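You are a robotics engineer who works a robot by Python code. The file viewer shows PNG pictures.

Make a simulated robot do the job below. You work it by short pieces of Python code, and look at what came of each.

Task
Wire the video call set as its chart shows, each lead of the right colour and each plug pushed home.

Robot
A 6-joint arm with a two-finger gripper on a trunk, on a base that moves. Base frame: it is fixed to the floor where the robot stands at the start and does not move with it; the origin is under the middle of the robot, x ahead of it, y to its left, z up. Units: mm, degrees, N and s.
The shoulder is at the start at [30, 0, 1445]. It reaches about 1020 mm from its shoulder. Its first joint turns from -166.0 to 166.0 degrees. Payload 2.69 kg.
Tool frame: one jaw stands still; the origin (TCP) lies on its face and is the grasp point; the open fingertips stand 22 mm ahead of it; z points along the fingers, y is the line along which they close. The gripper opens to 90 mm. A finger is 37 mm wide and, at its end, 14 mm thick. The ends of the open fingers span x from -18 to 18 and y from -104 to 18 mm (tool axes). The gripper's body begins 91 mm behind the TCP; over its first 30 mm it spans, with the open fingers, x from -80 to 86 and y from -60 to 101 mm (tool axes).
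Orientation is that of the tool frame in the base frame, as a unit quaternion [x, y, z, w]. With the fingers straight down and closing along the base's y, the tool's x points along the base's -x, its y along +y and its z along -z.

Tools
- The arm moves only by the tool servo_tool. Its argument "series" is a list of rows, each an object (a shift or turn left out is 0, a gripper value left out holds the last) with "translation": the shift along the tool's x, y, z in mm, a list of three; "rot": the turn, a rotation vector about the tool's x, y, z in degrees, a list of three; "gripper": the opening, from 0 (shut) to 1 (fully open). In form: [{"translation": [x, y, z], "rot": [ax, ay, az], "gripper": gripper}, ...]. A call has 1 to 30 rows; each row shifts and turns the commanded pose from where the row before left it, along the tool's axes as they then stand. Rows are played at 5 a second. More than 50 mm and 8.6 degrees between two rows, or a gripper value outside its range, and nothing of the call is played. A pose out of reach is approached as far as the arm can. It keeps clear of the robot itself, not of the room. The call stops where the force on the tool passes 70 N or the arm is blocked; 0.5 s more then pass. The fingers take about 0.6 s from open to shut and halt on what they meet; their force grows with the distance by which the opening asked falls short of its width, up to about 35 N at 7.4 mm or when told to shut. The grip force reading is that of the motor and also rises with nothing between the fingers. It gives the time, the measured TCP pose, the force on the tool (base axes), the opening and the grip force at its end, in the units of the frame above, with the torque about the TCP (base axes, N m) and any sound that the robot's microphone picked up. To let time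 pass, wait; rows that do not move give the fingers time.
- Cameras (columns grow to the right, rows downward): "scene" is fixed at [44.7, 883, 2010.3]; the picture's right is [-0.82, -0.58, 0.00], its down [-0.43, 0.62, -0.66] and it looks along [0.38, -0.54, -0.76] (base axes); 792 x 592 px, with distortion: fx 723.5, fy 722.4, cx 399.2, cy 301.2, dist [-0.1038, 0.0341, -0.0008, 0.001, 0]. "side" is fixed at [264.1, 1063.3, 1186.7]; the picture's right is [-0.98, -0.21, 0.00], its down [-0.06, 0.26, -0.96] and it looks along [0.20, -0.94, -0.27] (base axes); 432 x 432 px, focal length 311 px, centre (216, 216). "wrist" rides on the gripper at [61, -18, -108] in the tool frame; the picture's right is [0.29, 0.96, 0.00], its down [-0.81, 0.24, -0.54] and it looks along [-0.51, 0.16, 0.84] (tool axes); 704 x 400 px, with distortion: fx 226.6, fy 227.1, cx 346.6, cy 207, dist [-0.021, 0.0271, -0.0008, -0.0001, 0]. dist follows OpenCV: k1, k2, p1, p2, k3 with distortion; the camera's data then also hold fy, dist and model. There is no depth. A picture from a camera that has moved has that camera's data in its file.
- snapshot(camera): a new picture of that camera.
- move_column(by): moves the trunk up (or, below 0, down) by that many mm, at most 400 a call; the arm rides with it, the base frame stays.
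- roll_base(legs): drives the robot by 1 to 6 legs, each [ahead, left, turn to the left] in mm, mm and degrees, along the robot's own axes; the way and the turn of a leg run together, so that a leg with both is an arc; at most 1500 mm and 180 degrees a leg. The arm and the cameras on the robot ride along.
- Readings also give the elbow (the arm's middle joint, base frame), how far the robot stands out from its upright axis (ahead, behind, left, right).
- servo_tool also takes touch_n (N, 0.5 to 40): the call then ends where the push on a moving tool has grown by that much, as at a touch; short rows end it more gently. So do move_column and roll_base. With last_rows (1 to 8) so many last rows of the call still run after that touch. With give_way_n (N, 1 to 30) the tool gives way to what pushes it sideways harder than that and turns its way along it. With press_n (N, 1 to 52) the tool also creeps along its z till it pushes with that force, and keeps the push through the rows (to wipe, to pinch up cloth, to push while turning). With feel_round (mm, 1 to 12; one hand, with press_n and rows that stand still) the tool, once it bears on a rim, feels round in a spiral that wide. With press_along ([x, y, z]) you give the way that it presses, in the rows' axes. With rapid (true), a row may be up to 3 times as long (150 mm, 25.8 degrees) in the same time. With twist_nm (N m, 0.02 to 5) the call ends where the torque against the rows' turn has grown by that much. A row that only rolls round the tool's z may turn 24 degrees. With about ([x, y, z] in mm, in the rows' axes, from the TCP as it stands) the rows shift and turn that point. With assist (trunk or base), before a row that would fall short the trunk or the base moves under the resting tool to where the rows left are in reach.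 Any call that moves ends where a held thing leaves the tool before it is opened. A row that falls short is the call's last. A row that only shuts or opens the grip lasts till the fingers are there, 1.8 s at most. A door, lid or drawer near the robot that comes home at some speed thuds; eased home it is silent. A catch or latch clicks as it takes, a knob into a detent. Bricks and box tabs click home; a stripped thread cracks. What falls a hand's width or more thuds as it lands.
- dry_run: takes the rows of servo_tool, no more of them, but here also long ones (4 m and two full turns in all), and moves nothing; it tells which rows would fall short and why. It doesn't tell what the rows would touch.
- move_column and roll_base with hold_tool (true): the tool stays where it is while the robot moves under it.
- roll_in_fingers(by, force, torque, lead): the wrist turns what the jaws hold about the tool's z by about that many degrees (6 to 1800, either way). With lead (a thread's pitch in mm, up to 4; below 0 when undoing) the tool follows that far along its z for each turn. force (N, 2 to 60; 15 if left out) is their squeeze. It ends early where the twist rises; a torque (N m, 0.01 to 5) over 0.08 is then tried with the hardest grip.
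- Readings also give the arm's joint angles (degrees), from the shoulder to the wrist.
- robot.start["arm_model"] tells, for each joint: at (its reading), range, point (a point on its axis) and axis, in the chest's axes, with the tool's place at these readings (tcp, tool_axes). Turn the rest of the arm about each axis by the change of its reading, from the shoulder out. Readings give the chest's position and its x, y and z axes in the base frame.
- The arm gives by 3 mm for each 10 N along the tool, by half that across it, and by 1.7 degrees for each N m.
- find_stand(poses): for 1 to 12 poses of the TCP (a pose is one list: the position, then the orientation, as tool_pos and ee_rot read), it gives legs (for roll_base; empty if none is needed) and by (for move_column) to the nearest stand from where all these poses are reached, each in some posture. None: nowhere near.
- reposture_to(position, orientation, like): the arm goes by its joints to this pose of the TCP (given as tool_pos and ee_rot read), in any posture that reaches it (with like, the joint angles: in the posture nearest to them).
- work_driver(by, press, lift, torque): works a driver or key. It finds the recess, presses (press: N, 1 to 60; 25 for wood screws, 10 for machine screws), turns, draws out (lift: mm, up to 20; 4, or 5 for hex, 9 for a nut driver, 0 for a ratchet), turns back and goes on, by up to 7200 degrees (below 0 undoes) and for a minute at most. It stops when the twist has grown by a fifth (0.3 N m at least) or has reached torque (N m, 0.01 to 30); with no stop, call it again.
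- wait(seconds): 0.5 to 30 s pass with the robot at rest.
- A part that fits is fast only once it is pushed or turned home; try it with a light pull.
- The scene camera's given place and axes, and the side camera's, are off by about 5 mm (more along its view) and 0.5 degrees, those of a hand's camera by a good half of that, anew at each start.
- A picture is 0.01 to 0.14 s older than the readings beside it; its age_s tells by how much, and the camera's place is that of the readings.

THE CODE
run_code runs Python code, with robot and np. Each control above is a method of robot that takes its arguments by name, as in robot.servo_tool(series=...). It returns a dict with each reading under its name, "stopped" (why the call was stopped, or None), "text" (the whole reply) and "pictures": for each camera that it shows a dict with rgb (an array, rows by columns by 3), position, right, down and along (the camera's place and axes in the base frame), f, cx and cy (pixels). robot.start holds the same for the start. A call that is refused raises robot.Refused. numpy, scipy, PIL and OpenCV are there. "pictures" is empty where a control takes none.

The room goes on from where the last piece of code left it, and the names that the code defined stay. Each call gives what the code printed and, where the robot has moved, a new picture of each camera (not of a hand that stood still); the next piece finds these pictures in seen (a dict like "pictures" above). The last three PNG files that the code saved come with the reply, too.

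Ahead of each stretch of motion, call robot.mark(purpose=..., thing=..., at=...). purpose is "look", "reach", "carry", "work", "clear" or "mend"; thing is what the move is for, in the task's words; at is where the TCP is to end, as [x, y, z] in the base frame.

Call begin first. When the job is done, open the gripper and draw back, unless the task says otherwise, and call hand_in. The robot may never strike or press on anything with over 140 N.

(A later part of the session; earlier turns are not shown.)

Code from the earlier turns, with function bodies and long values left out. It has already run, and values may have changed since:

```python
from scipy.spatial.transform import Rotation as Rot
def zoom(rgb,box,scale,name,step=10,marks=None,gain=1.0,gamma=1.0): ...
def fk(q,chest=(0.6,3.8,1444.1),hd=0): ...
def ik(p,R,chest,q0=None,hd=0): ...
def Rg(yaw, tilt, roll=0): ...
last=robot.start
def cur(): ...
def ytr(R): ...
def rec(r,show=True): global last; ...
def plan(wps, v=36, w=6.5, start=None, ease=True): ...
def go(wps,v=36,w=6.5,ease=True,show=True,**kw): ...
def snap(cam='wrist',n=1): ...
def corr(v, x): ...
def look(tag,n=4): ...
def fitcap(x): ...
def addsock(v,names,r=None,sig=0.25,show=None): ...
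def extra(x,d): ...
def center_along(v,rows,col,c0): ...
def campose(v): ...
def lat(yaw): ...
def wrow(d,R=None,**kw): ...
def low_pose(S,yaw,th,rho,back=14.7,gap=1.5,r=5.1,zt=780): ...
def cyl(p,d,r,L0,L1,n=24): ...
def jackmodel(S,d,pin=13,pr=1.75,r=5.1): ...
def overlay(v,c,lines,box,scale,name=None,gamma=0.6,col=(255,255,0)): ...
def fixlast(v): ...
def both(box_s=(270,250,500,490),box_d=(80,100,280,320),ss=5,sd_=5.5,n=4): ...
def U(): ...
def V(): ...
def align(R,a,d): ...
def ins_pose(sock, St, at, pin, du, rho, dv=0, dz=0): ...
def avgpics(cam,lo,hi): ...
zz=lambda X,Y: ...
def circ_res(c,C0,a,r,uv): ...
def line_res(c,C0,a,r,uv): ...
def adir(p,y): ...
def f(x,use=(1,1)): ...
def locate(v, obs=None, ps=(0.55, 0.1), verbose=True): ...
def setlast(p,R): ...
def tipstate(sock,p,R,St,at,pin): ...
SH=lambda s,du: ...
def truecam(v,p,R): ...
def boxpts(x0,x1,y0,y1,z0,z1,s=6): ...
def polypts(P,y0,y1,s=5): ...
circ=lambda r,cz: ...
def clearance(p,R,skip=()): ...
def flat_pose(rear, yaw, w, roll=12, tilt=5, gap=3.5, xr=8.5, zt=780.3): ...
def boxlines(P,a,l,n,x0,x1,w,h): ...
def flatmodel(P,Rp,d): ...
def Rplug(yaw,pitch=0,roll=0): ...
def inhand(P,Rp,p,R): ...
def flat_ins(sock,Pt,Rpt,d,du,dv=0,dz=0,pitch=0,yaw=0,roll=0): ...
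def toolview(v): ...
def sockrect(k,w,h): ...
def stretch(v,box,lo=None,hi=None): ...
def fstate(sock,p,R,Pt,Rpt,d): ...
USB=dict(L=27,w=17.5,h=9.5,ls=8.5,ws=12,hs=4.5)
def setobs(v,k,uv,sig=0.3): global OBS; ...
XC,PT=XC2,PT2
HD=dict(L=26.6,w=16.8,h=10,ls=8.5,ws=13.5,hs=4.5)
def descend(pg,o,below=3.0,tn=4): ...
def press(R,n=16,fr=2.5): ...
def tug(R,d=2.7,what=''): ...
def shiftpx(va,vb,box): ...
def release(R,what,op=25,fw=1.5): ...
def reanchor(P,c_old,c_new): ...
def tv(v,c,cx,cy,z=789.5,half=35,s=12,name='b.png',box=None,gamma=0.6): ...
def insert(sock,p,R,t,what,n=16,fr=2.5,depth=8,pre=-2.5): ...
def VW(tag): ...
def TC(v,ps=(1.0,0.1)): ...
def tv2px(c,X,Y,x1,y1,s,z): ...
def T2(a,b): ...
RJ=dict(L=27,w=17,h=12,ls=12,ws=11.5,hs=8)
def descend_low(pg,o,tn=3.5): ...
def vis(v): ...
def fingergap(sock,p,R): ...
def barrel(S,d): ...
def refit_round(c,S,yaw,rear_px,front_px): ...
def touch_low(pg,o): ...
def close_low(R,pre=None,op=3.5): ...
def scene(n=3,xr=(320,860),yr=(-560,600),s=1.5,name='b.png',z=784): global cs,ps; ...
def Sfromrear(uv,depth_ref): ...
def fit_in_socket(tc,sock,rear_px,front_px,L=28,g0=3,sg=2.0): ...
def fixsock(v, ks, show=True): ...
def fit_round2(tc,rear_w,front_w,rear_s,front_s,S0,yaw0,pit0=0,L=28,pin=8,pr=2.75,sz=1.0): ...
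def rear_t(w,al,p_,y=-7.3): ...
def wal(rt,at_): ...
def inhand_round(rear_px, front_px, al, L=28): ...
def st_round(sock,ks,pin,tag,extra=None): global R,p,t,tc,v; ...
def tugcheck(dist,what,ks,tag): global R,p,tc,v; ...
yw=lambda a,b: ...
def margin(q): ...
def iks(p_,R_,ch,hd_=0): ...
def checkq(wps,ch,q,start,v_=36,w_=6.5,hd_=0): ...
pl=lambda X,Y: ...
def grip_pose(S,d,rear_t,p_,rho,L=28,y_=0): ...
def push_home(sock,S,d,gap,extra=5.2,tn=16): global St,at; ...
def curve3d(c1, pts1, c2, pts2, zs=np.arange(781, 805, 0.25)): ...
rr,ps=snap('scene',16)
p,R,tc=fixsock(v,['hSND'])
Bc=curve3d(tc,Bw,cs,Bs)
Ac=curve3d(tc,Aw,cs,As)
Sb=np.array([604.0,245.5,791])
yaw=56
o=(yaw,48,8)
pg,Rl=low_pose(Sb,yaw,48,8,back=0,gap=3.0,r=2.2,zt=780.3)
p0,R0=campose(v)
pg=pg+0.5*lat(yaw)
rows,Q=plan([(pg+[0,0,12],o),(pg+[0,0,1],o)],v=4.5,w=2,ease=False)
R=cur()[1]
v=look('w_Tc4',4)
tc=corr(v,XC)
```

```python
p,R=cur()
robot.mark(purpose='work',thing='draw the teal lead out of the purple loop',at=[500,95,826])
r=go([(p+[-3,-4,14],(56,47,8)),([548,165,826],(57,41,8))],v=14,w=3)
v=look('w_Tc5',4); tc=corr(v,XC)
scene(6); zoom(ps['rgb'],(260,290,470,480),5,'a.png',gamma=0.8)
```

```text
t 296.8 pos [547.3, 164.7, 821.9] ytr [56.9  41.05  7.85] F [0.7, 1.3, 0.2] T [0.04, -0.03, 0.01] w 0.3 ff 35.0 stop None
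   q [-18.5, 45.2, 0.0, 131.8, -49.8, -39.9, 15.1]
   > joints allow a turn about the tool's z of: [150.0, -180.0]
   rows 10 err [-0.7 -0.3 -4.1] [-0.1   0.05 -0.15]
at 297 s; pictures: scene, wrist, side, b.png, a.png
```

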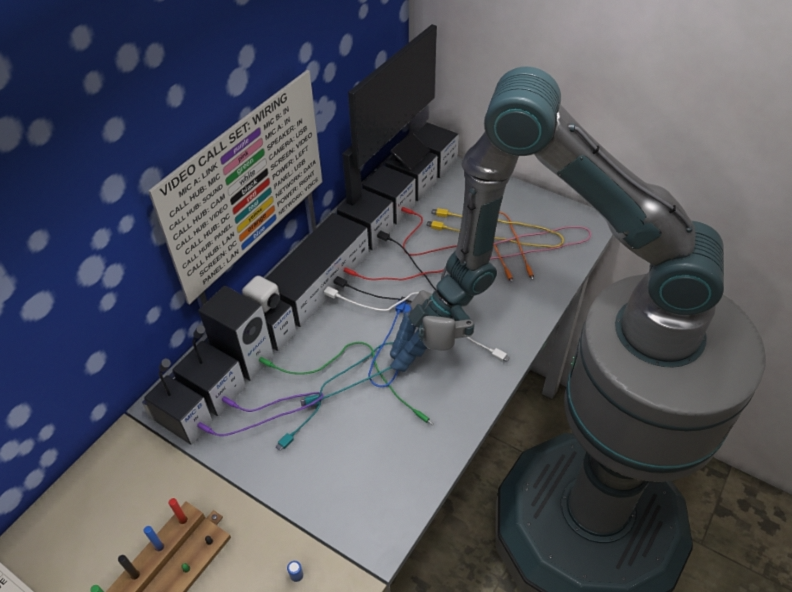

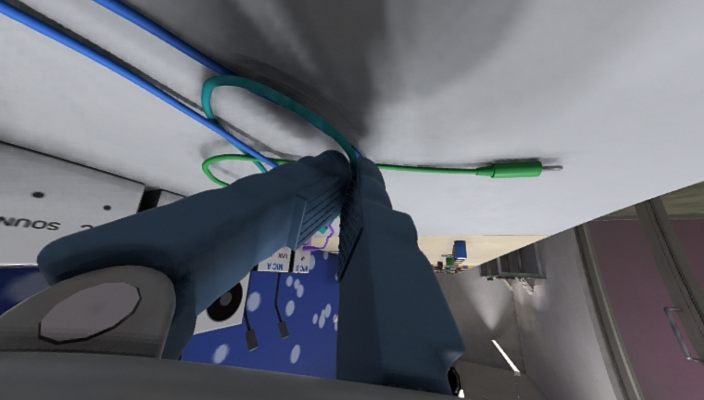

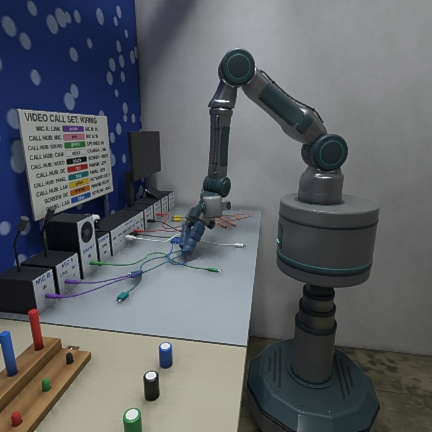

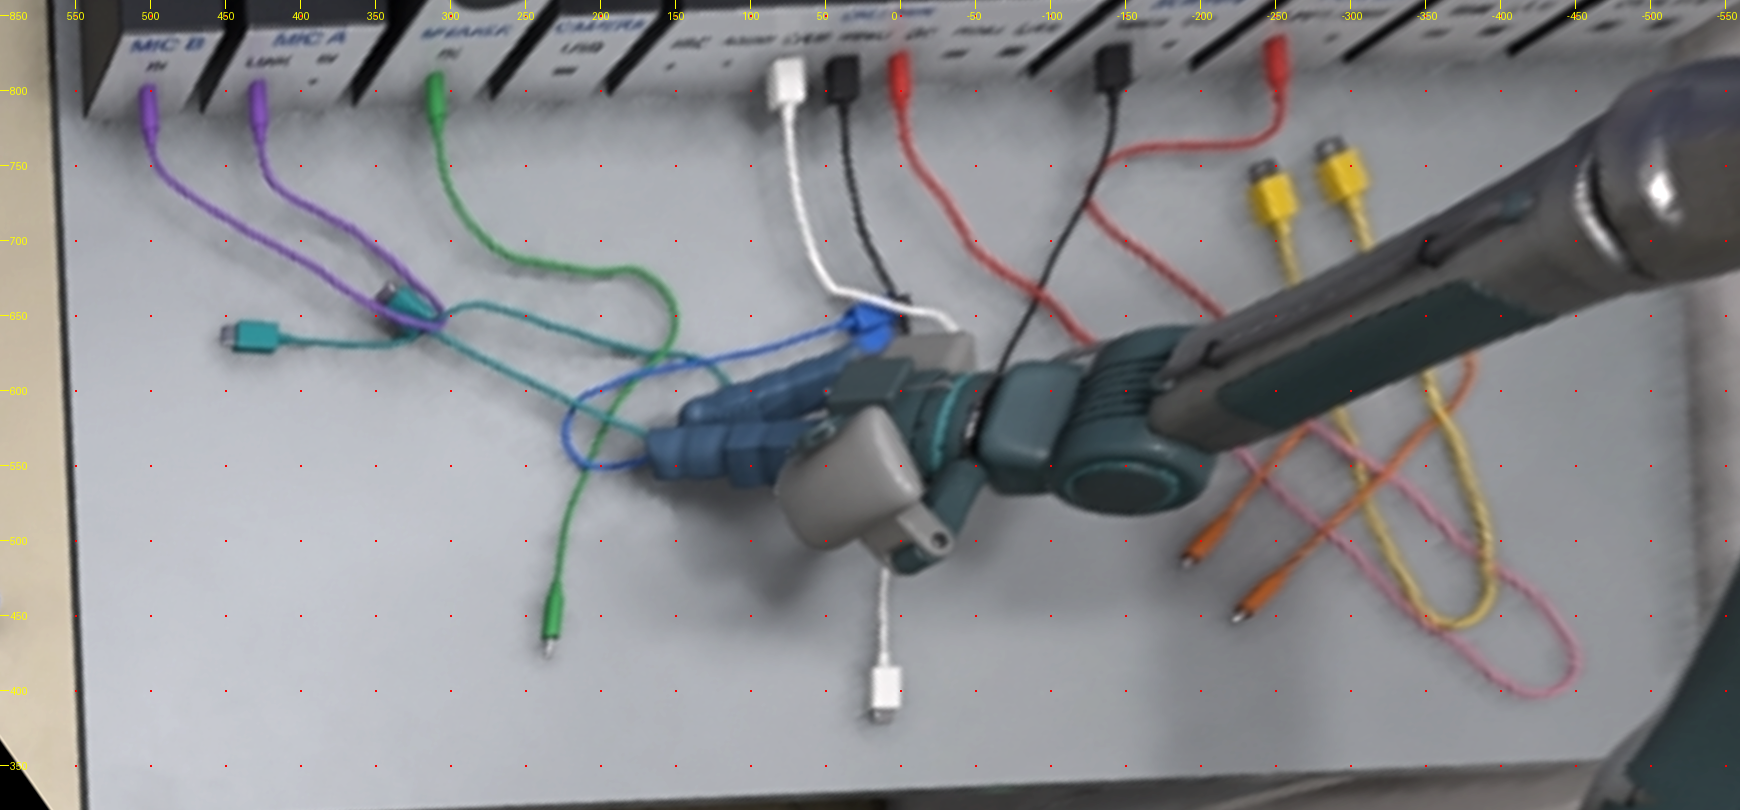

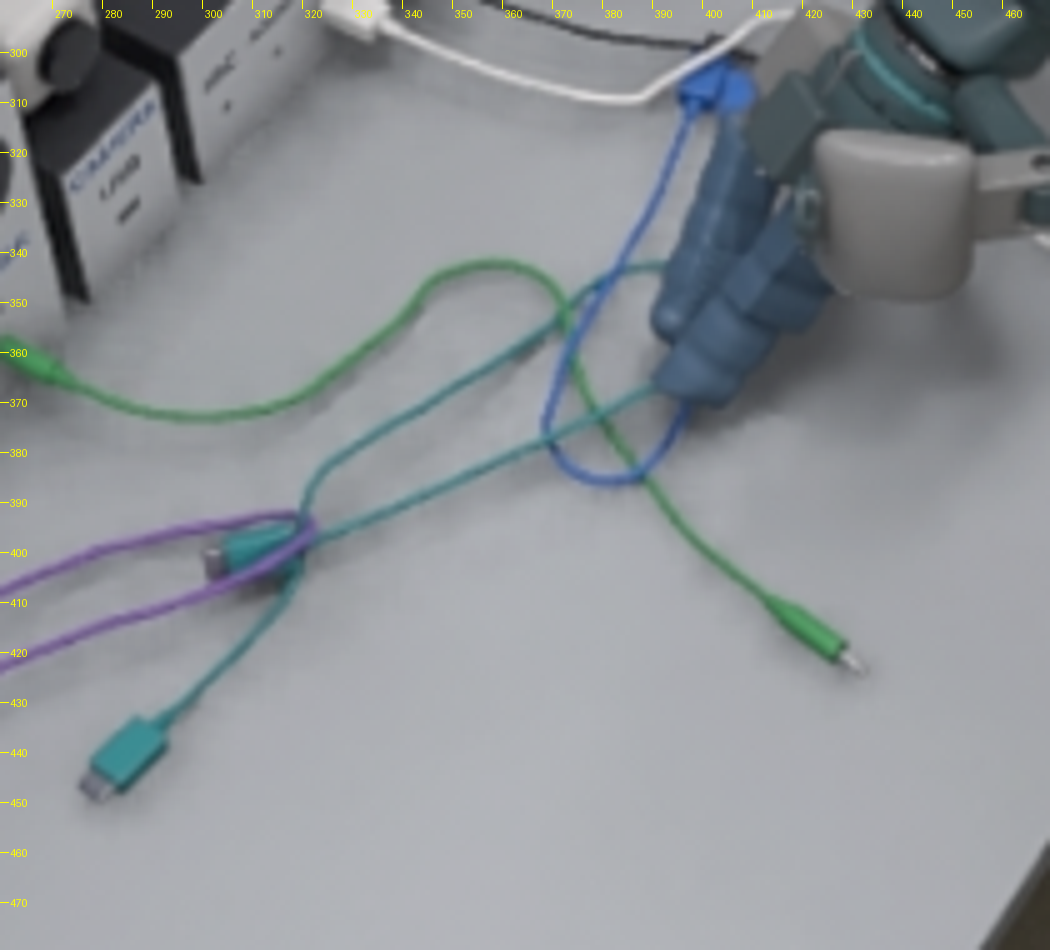

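```python
rr,ps=snap('scene',20); ps['tag']='scene'; cs=corr(ps,XC); zoom(ps['rgb'],(285,375,340,425),18,'a.png',gamma=0.8)
rr,pp=snap('side',20); pp['tag']='side'; cd=corr(pp,XC); zoom(pp['rgb'],(110,258,160,292),22,'b.png',gamma=0.8)
overlay(v,tc,[],(285,205,350,265),14,'c.png',gamma=0.6)
```

```text
at 297 s; pictures: a.png, b.png, c.png
```

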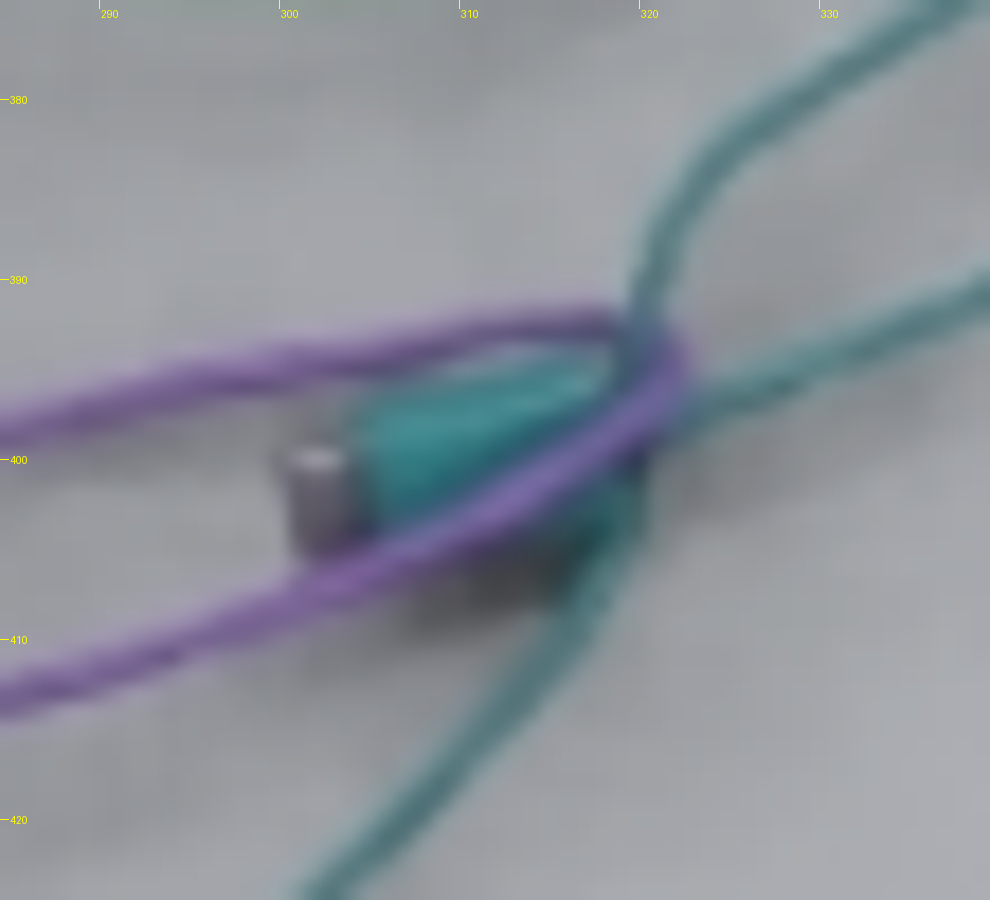

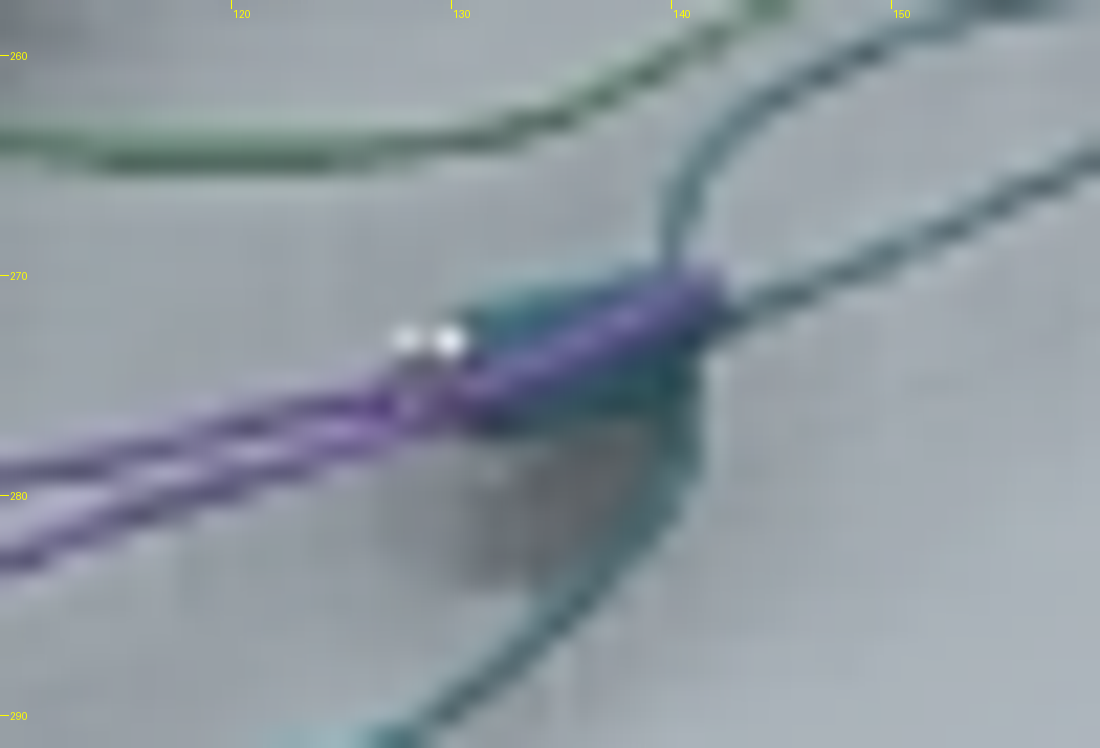

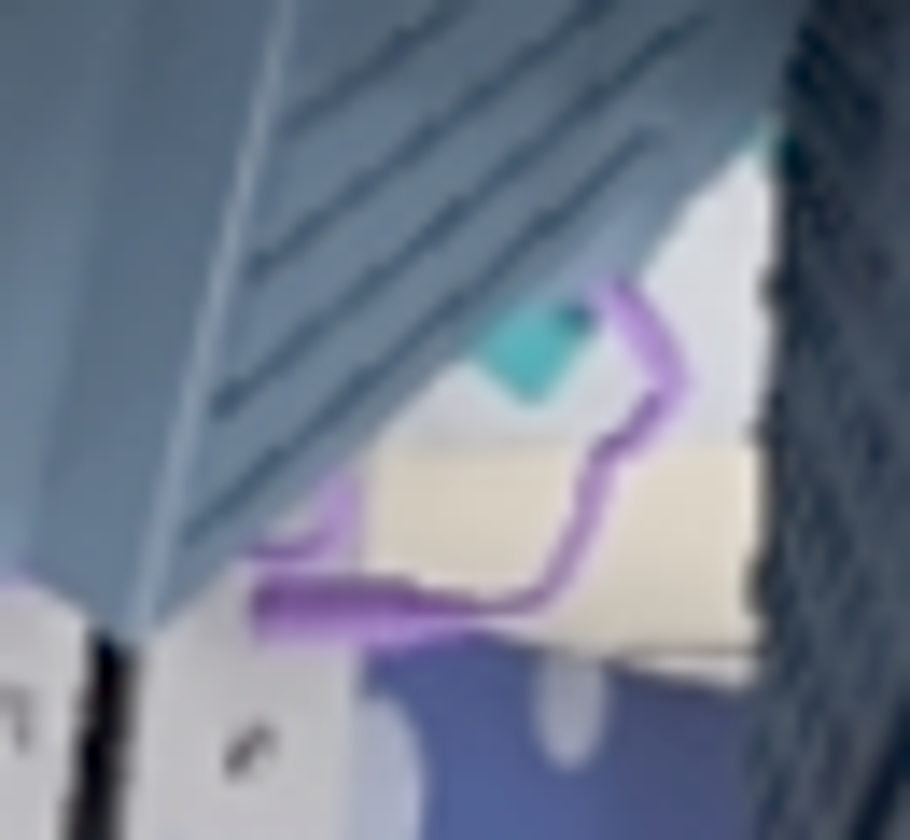

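```python
r=go([([512,108,817],(57,38,8))],v=5,w=3,ease=False,touch_n=5)
scene(6); zoom(ps['rgb'],(260,290,470,480),5,'a.png',gamma=0.8)
```

```text
t 300.2 pos [511.4, 109.1, 819.1] ytr [57.1  37.8   8.08] F [0.2, -0.1, 0.2] T [0.03, -0.03, -0.02] w 0.3 ff 34.7 stop None
   q [-12.2, 43.6, 0.0, 138.3, -53.1, -39.8, 10.3]
   > joints allow a turn about the tool's z of: [160.0, -180.0]
   rows 14 err [-0.6  1.1  2.1] [ 0.1  -0.2   0.08]
at 300 s; pictures: scene, wrist, side, b.png, a.png
```

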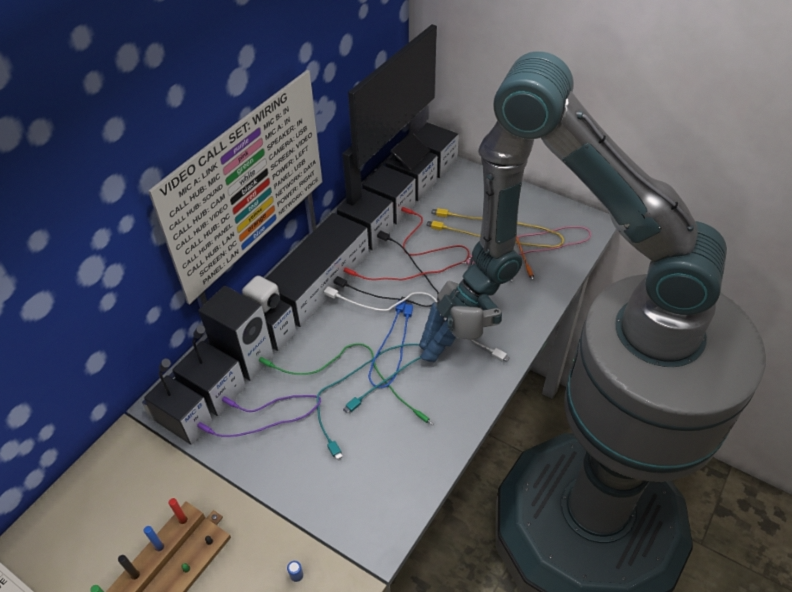

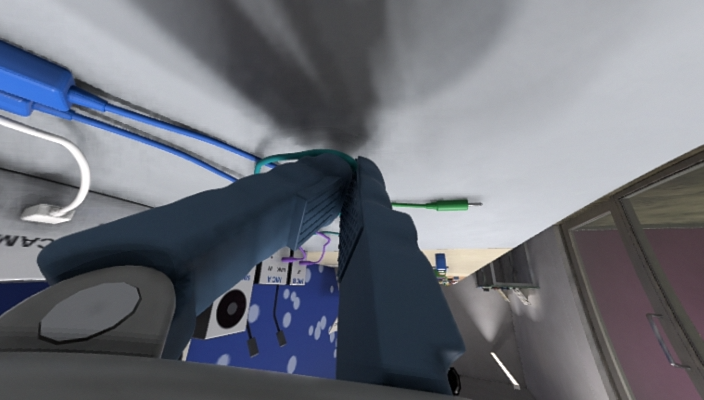

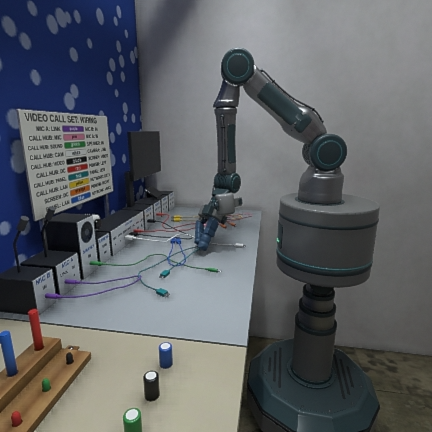

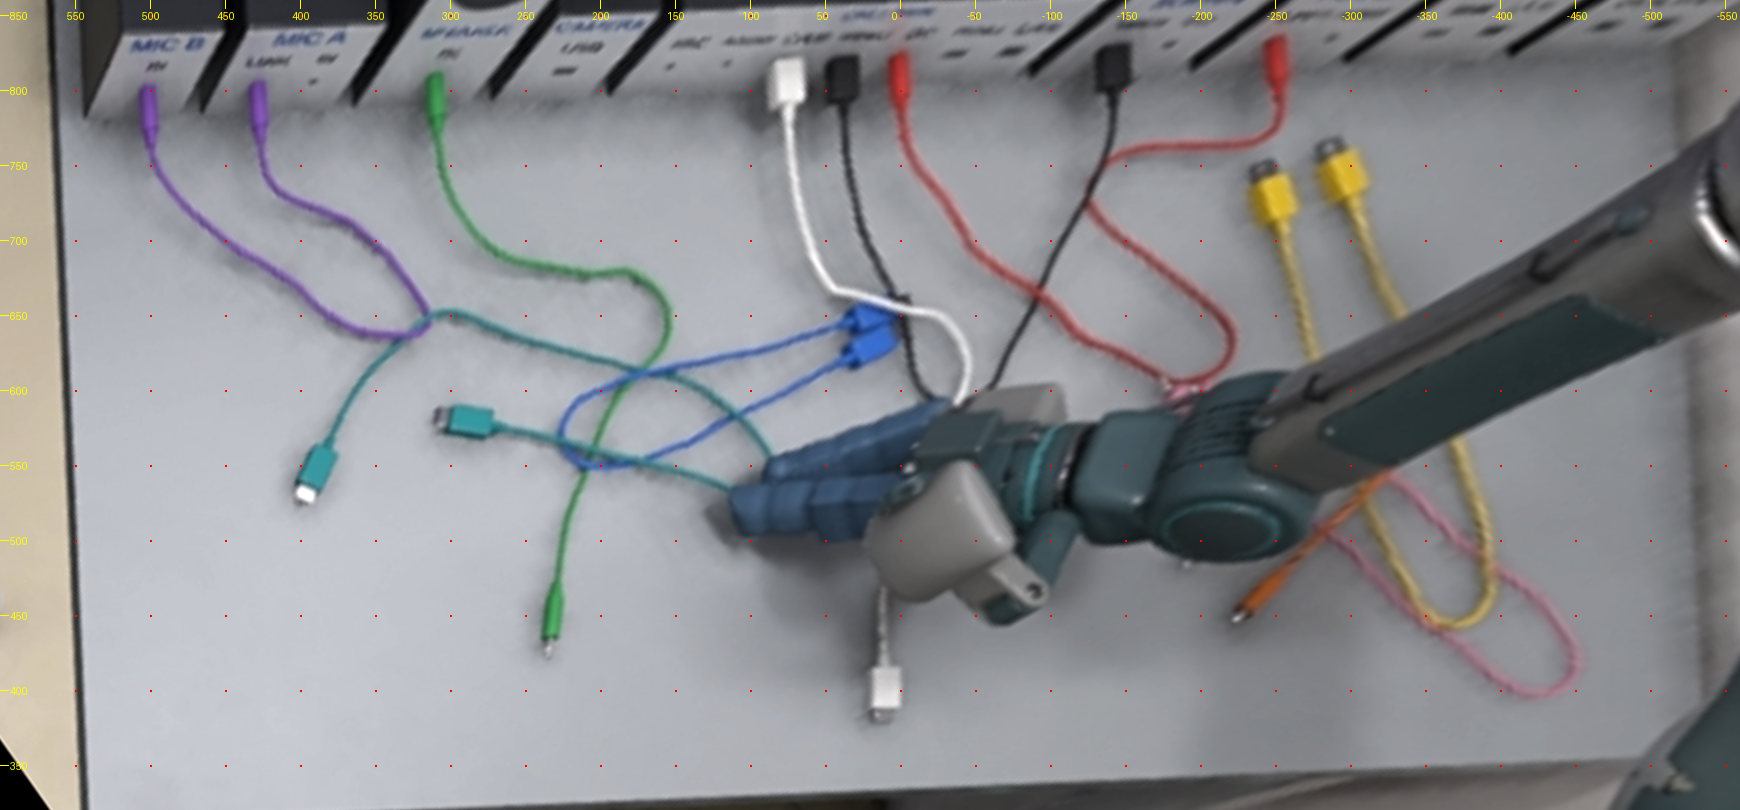

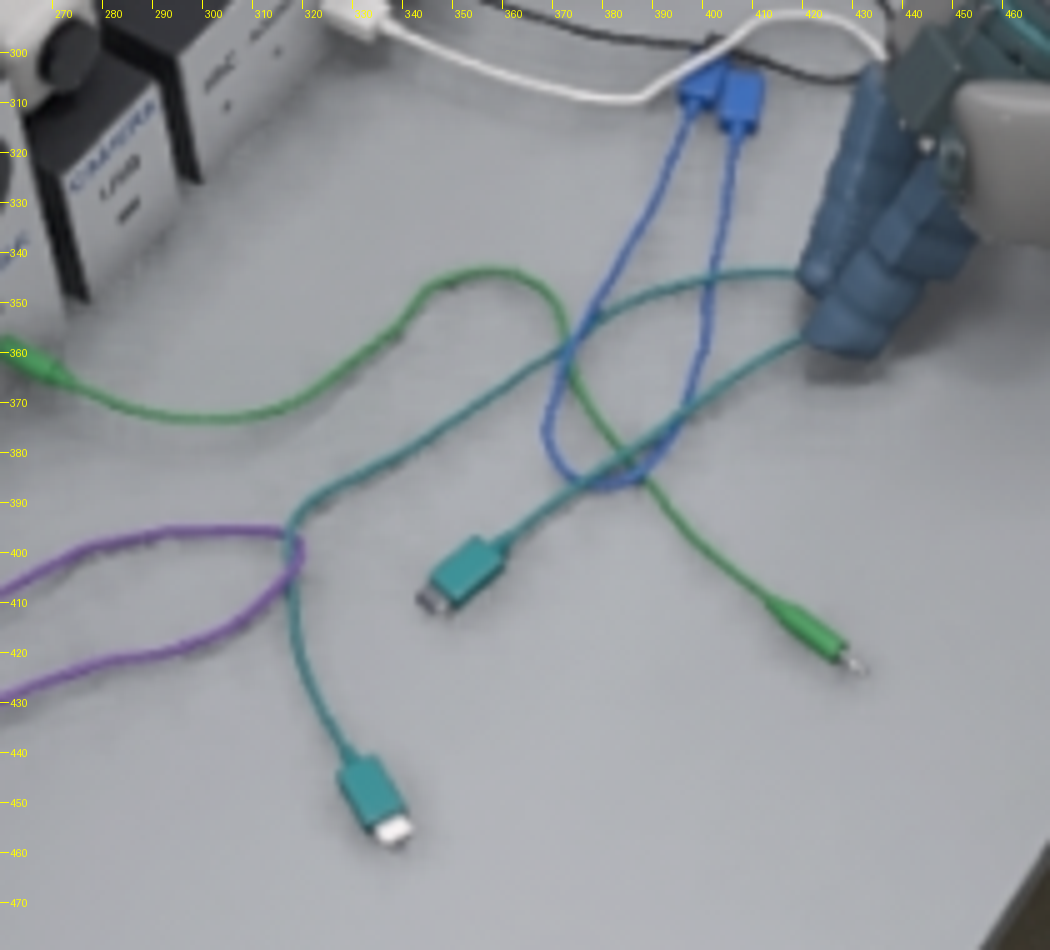

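```python
rr,ps=snap('scene',16); ps['tag']='scene'; cs=corr(ps,XC)
print(USB,HD,RJ)
rear=np.array([578.5,274.5,785.05]); yaw=85
overlay(ps,cs,flatmodel(rear,Rplug(yaw),USB),(335,388,372,420),26,'a.png',gamma=0.8)
ch=last['chest position']
pg,Rl=flat_pose(rear,yaw,USB['w'],roll=16,tilt=5,gap=5.7,xr=6.5); print(pg,ytr(Rl),[q.round().tolist() for q in iks(pg,Rl,ch)])
Pt,Rpt=np.array([6,-10.5,16]),(Rg(0,5,0).T@Rplug(0))
for k in ('pUSB','hPAN','hLAN','DATA','pLAN','VOICE'):
    for tl in (5,9,14):
        Rpt=Rg(0,tl,0).T@Rplug(0)
        pi_,oi=flat_ins(k,Pt,Rpt,USB,8,pitch=3); print(k,tl,pi_.round(),oi.round(),clearance(pi_,Rg(*oi))[:2],[q.round().tolist() for q in iks(pi_,Rg(*oi),ch)] if tl==9 else '')
```

```text
{'L': 27, 'w': 17.5, 'h': 9.5, 'ls': 8.5, 'ws': 12, 'hs': 4.5} {'L': 26.6, 'w': 16.8, 'h': 10, 'ls': 8.5, 'ws': 13.5, 'hs': 4.5} {'L': 27, 'w': 17, 'h': 12, 'ls': 12, 'ws': 11.5, 'hs': 8}
[570.92 279.7  802.79] [85.  5. 16.] [[-35.0, 57.0, 0.0, 86.0, -161.0, -48.0, 116.0], [-35.0, 57.0, 0.0, 86.0, 19.0, 48.0, -64.0]]
pUSB 5 [ 796. -316.  833.] [2. 2. 0.] [(np.float64(3.9), 'motor', 'panel'), (np.float64(4.6), 'finger', 'boxes')] 
pUSB 9 [ 794. -317.  833.] [2. 6. 0.] [(np.float64(6.7), 'motor', 'panel'), (np.float64(7.9), 'finger', 'boxes')] [[19.0, 60.0, 0.0, 71.0, 3.0, 43.0, -23.0]]
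pUSB 14 [ 793. -317.  833.] [ 2. 11.  0.] [(np.float64(11.1), 'motor', 'panel'), (np.float64(12.2), 'finger', 'boxes')] 
hPAN 5 [782.  -4. 833.] [2. 2. 0.] [(np.float64(4.6), 'finger', 'boxes'), (np.float64(51.1), 'grey', 'boxes')] 
hPAN 9 [781.  -4. 833.] [2. 6. 0.] [(np.float64(7.9), 'finger', 'boxes'), (np.float64(53.7), 'motor', 'boxes')] [[-9.0, 55.0, 0.0, 83.0, -1.0, 37.0, 7.0]]
hPAN 14 [780.  -4. 833.] [ 2. 11.  0.] [(np.float64(12.2), 'finger', 'boxes'), (np.float64(56.6), 'motor', 'boxes')] 
hLAN 5 [784. -41. 833.] [2. 2. 0.] [(np.float64(4.6), 'finger', 'boxes'), (np.float64(43.7), 'wrist', 'screen')] 
hLAN 9 [783. -41. 833.] [2. 6. 0.] [(np.float64(7.9), 'finger', 'boxes'), (np.float64(53.7), 'motor', 'boxes')] [[-5.0, 54.0, 0.0, 83.0, -0.0, 36.0, 3.0]]
hLAN 14 [781. -41. 833.] [ 2. 11.  0.] [(np.float64(12.2), 'finger', 'boxes'), (np.float64(56.6), 'motor', 'boxes')] 
DATA 5 [ 800. -427.  833.] [2. 2. 0.] [(np.float64(3.1), 'grey', 'panel'), (np.float64(4.6), 'finger', 'boxes')] 
DATA 9 [ 799. -427.  833.] [2. 6. 0.] [(np.float64(6.0), 'grey', 'panel'), (np.float64(7.9), 'finger', 'boxes')] [[27.0, 67.0, 0.0, 56.0, 4.0, 52.0, -31.0]]
DATA 14 [ 798. -427.  833.] [ 2. 11.  0.] [(np.float64(11.2), 'grey', 'panel'), (np.float64(12.2), 'finger', 'boxes')] 
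pLAN 5 [ 797. -353.  833.] [2. 2. 0.] [(np.float64(3.9), 'motor', 'panel'), (np.float64(4.6), 'finger', 'boxes')] 
pLAN 9 [ 796. -353.  833.] [2. 6. 0.] [(np.float64(6.7), 'motor', 'panel'), (np.float64(6.9), 'grey', 'panel')] [[22.0, 62.0, 0.0, 67.0, 3.0, 46.0, -26.0]]
pLAN 14 [ 794. -353.  833.] [ 2. 11.  0.] [(np.float64(11.1), 'motor', 'panel'), (np.float64(11.7), 'grey', 'panel')] 
VOICE 5 [ 802. -463.  833.] [2. 2. 0.] [(np.float64(3.1), 'grey', 'panel'), (np.float64(4.3), 'finger', 'wall')] 
VOICE 9 [ 801. -463.  833.] [2. 6. 0.] [(np.float64(4.3), 'finger', 'wall'), (np.float64(6.0), 'grey', 'panel')] [[29.0, 71.0, 0.0, 48.0, 4.0, 57.0, -34.0]]
VOICE 14 [ 799. -463.  833.] [ 2. 11.  0.] [(np.float64(4.3), 'finger', 'wall'), (np.float64(8.3), 'body', 'wall')]
at 300 s; pictures: a.png
```

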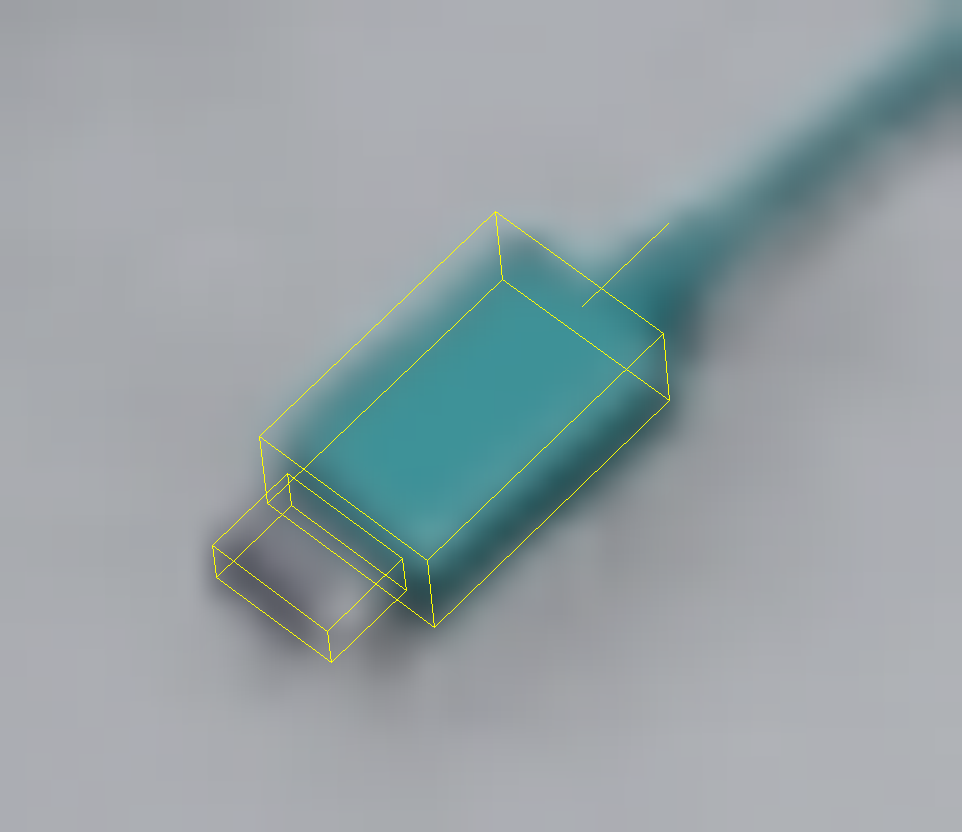

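```python
rear=np.array([577.5,274.8,785.05]); yaw=85
pg,Rl=flat_pose(rear,yaw,USB['w'],roll=16,tilt=8,gap=5.7,xr=7.5); o=(yaw,8,16)
def jpath(pa,Ra,qa,pb,Rb,qb0,ch,n=11):
    qa,e=ik(pa,Ra,ch,qa); qb,e2=ik(pb,Rb,ch,qb0); print(qa.round(),qb.round(),round(e,1),round(e2,1))
    for s in np.linspace(0,1,n):
        a,b,_=fk(qa+(qb-qa)*s,ch); print(round(s,1),a.round(),ytr(b).round(),clearance(a,b)[0])
    return qb
p,R=cur(); pa=p+[8,12,50]; oa=(60,30,8)
qb=jpath(pa,Rg(*oa),np.array(last['joint angles']),pg+[0,0,50],Rl,[-35,57,0,86,19,48,-64],ch)
```

```text
[-16.  34.   0. 135. -78. -26.  39.] [-34.  51.   0.  89.  22.  49. -65.] 0.0 0.0
0.0 [519. 121. 869.] [60. 30.  8.] (np.float64(96.8), 'finger', 'table')
0.1 [566. 117. 861.] [59. 28. -1.] (np.float64(98.4), 'finger', 'table')
0.2 [602. 112. 855.] [59. 24. -8.] (np.float64(91.6), 'finger', 'table')
0.3 [628. 109. 850.] [ 60.  19. -13.] (np.float64(87.3), 'finger', 'table')
0.4 [643. 111. 846.] [ 62.  14. -15.] (np.float64(84.4), 'finger', 'table')
0.5 [647. 119. 842.] [ 64.   9. -14.] (np.float64(82.6), 'finger', 'table')
0.6 [643. 135. 838.] [ 67.   4. -11.] (np.float64(82.0), 'finger', 'table')
0.7 [632. 159. 836.] [70.  1. -6.] (np.float64(83.1), 'finger', 'table')
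0.8 [615. 192. 837.] [74.  1.  1.] (np.float64(85.7), 'finger', 'table')
0.9 [594. 233. 842.] [78.  3.  8.] (np.float64(81.4), 'finger', 'table')
1.0 [570. 280. 854.] [85.  8. 16.] (np.float64(82.0), 'finger', 'table')
at 300 s; pictures: none, as the robot has not moved
```

```python
import inspect
p,R=cur(); print(p,ytr(*(57,38,8)) if False else None)
```

```text
[511.4 109.1 819.1] None
at 300 s; pictures: none, as the robot has not moved
```

```python
print(USB,RJ)
scene(3)
from PIL import Image
Image.fromarray(ps['rgb'].astype(np.uint8)).resize((1584,1184),Image.LANCZOS).save('a.png')
```

```text
{'L': 27, 'w': 17.5, 'h': 9.5, 'ls': 8.5, 'ws': 12, 'hs': 4.5} {'L': 27, 'w': 17, 'h': 12, 'ls': 12, 'ws': 11.5, 'hs': 8}
at 300 s; pictures: b.png, a.png
```

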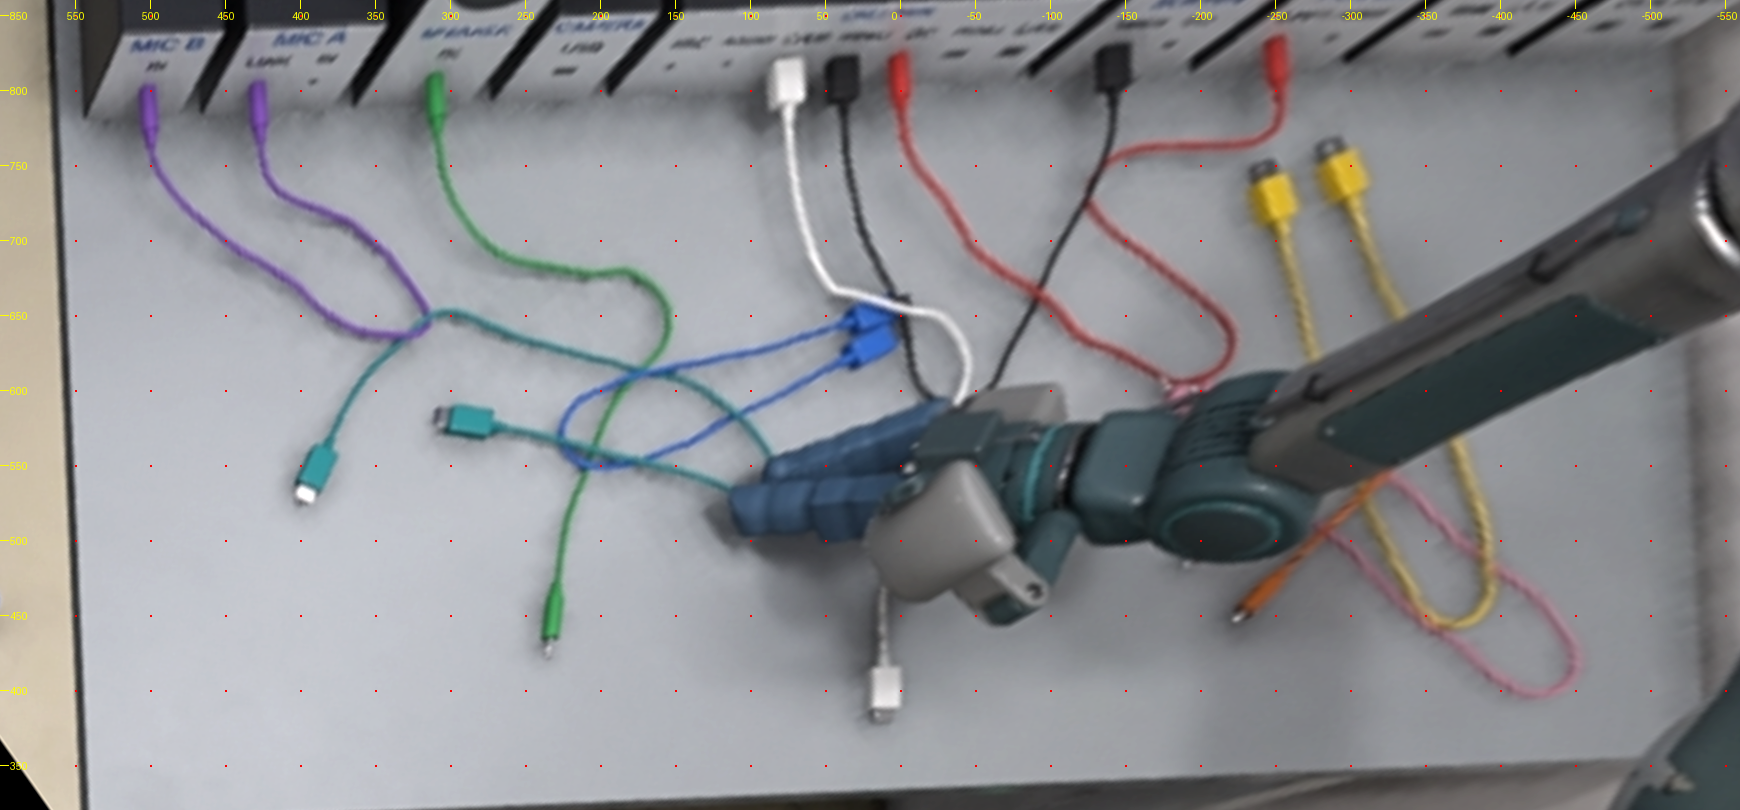

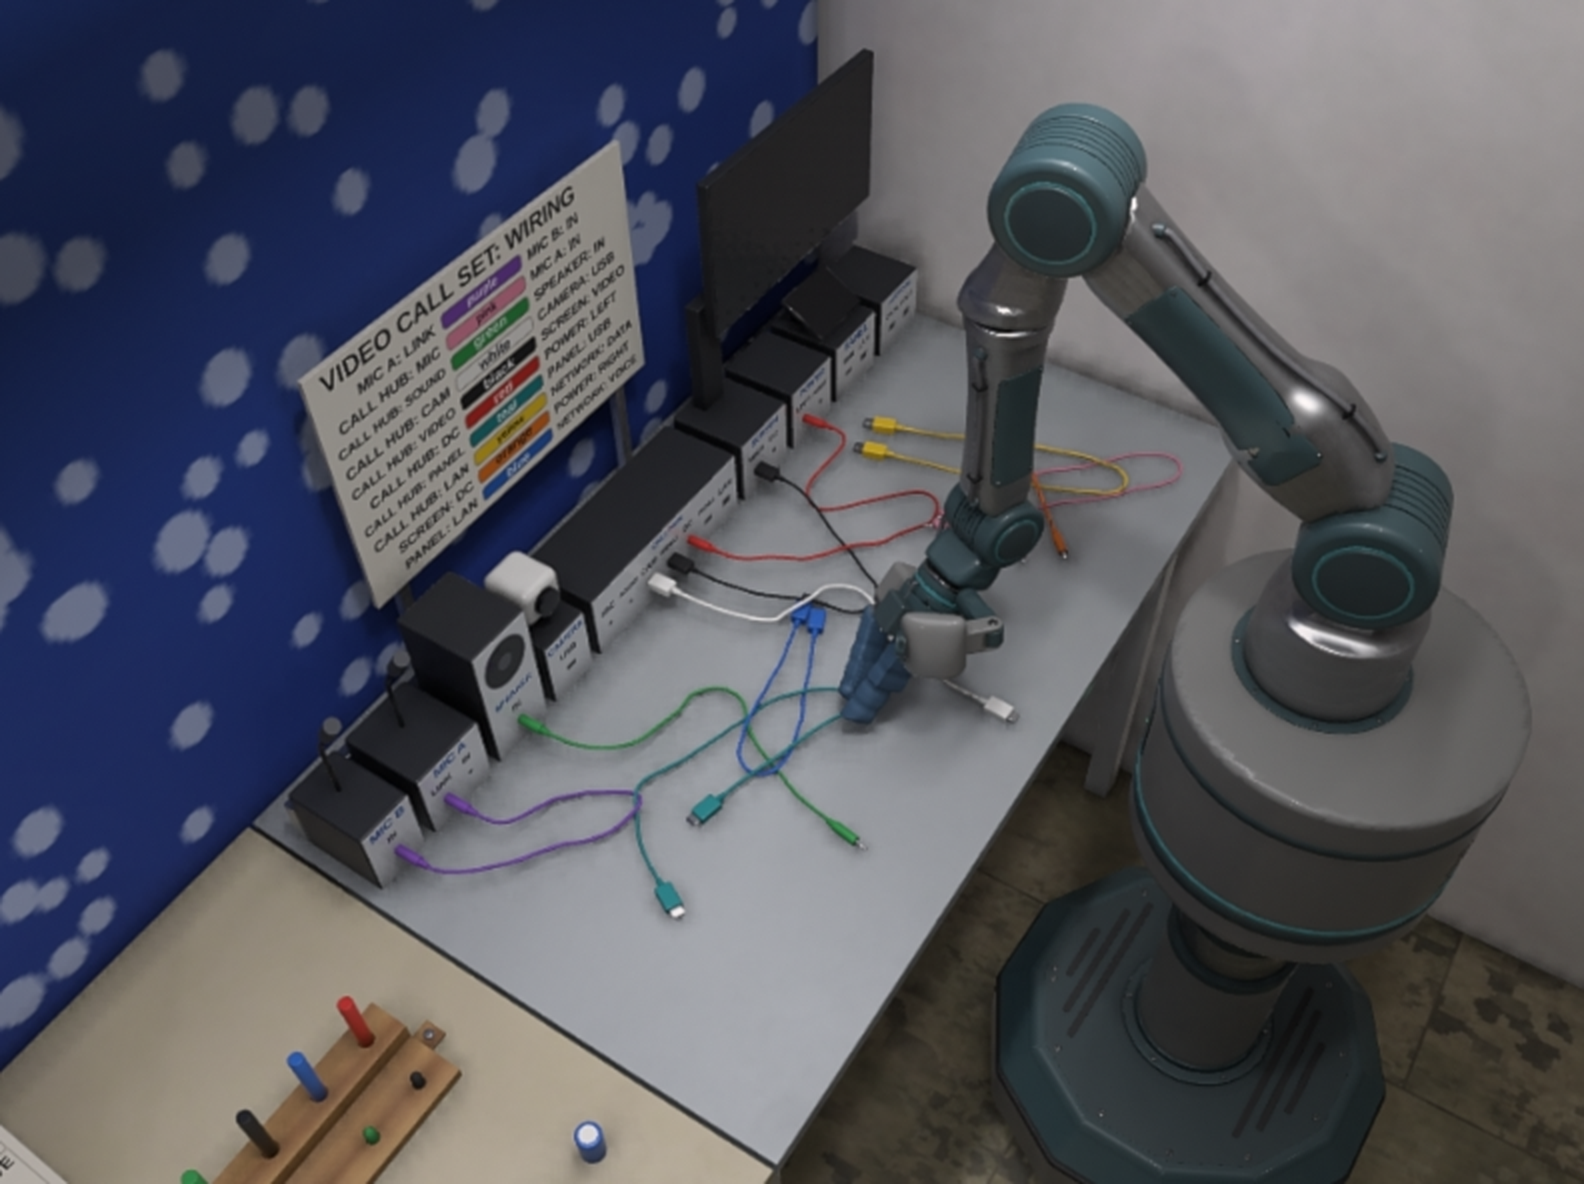

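```python
p,R=cur()
print(pg,o,qb.round(),ytr(Rl))
robot.mark(purpose='clear',thing='teal lead',at=(p+[8,12,50]).tolist())
r=go([(p+[0,0,1],ytr(R),25),(p+[8,12,50],(60,30,8))],v=30,w=6)
robot.mark(purpose='reach',thing='teal lead, first plug',at=pg.tolist())
r=rec(robot.reposture_to(position=(pg+[0,0,45]).tolist(),orientation=Rot.from_matrix(Rl).as_quat().tolist(),like=list(map(float,qb))))
print(r['text'])
scene(3)
v=look('teal2a'); zoom(v['rgb'],(150,60,550,400),3,'a.png',step=20,gamma=0.7)
```

```text
[570.11 279.74 803.52] (85, 8, 16) [-34.  51.   0.  89.  22.  49. -65.] [85.  8. 16.]
t 301.3 pos [520.8, 120.8, 868.6] ytr [59.77 30.05  7.69] F [0.4, -0.9, 0.4] T [-0.01, -0.01, 0.0] w 25.1 ff 0.1 stop None
   q [-16.1, 33.3, 0.0, 134.7, -77.0, -26.0, 38.1]
   > joints allow a turn about the tool's z of: [130.0, -210.0]
   rows 4 err [ 1.4 -0.3 -0.5] [-0.23  0.05 -0.31]
t 304.9 pos [571.0, 279.7, 847.9] ytr [85.16  8.17 16.01] F [0.6, -0.5, -0.4] T [0.01, 0.03, -0.02] w 25.1 ff 0.0 stop None
   q [-33.8, 50.8, 0.0, 89.8, 21.8, 48.7, -66.2]
clock: 304.9
tool_pos: [571.0, 279.7, 847.9]
ee_rot: [-0.661, 0.734, 0.15, -0.042]
wrist_force: [0.6, -0.5, -0.4]
wrist_torque: [0.01, 0.03, -0.02]
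width: 25.1
finger_force: 0.0
joint angles: [-33.8, 50.8, 0.0, 89.8, 21.8, 48.7, -66.2]
elbow: [407.2, 91.5, 1341.7]
trunk travel left (down, up): [-185.0, 355.0]
robot x, y, heading: [98.1, -97.0, -0.2]
stands out: [596.0, 270.0, 457.0, 270.0]
chest position: [98.0, -96.0, 1116.0]
chest axes: [[1.0, -0.0011, -0.0032], [0.0011, 1.0, -0.0019], [0.0032, 0.0019, 1.0]]
at 305 s; pictures: scene, wrist, side, b.png, a.png
```

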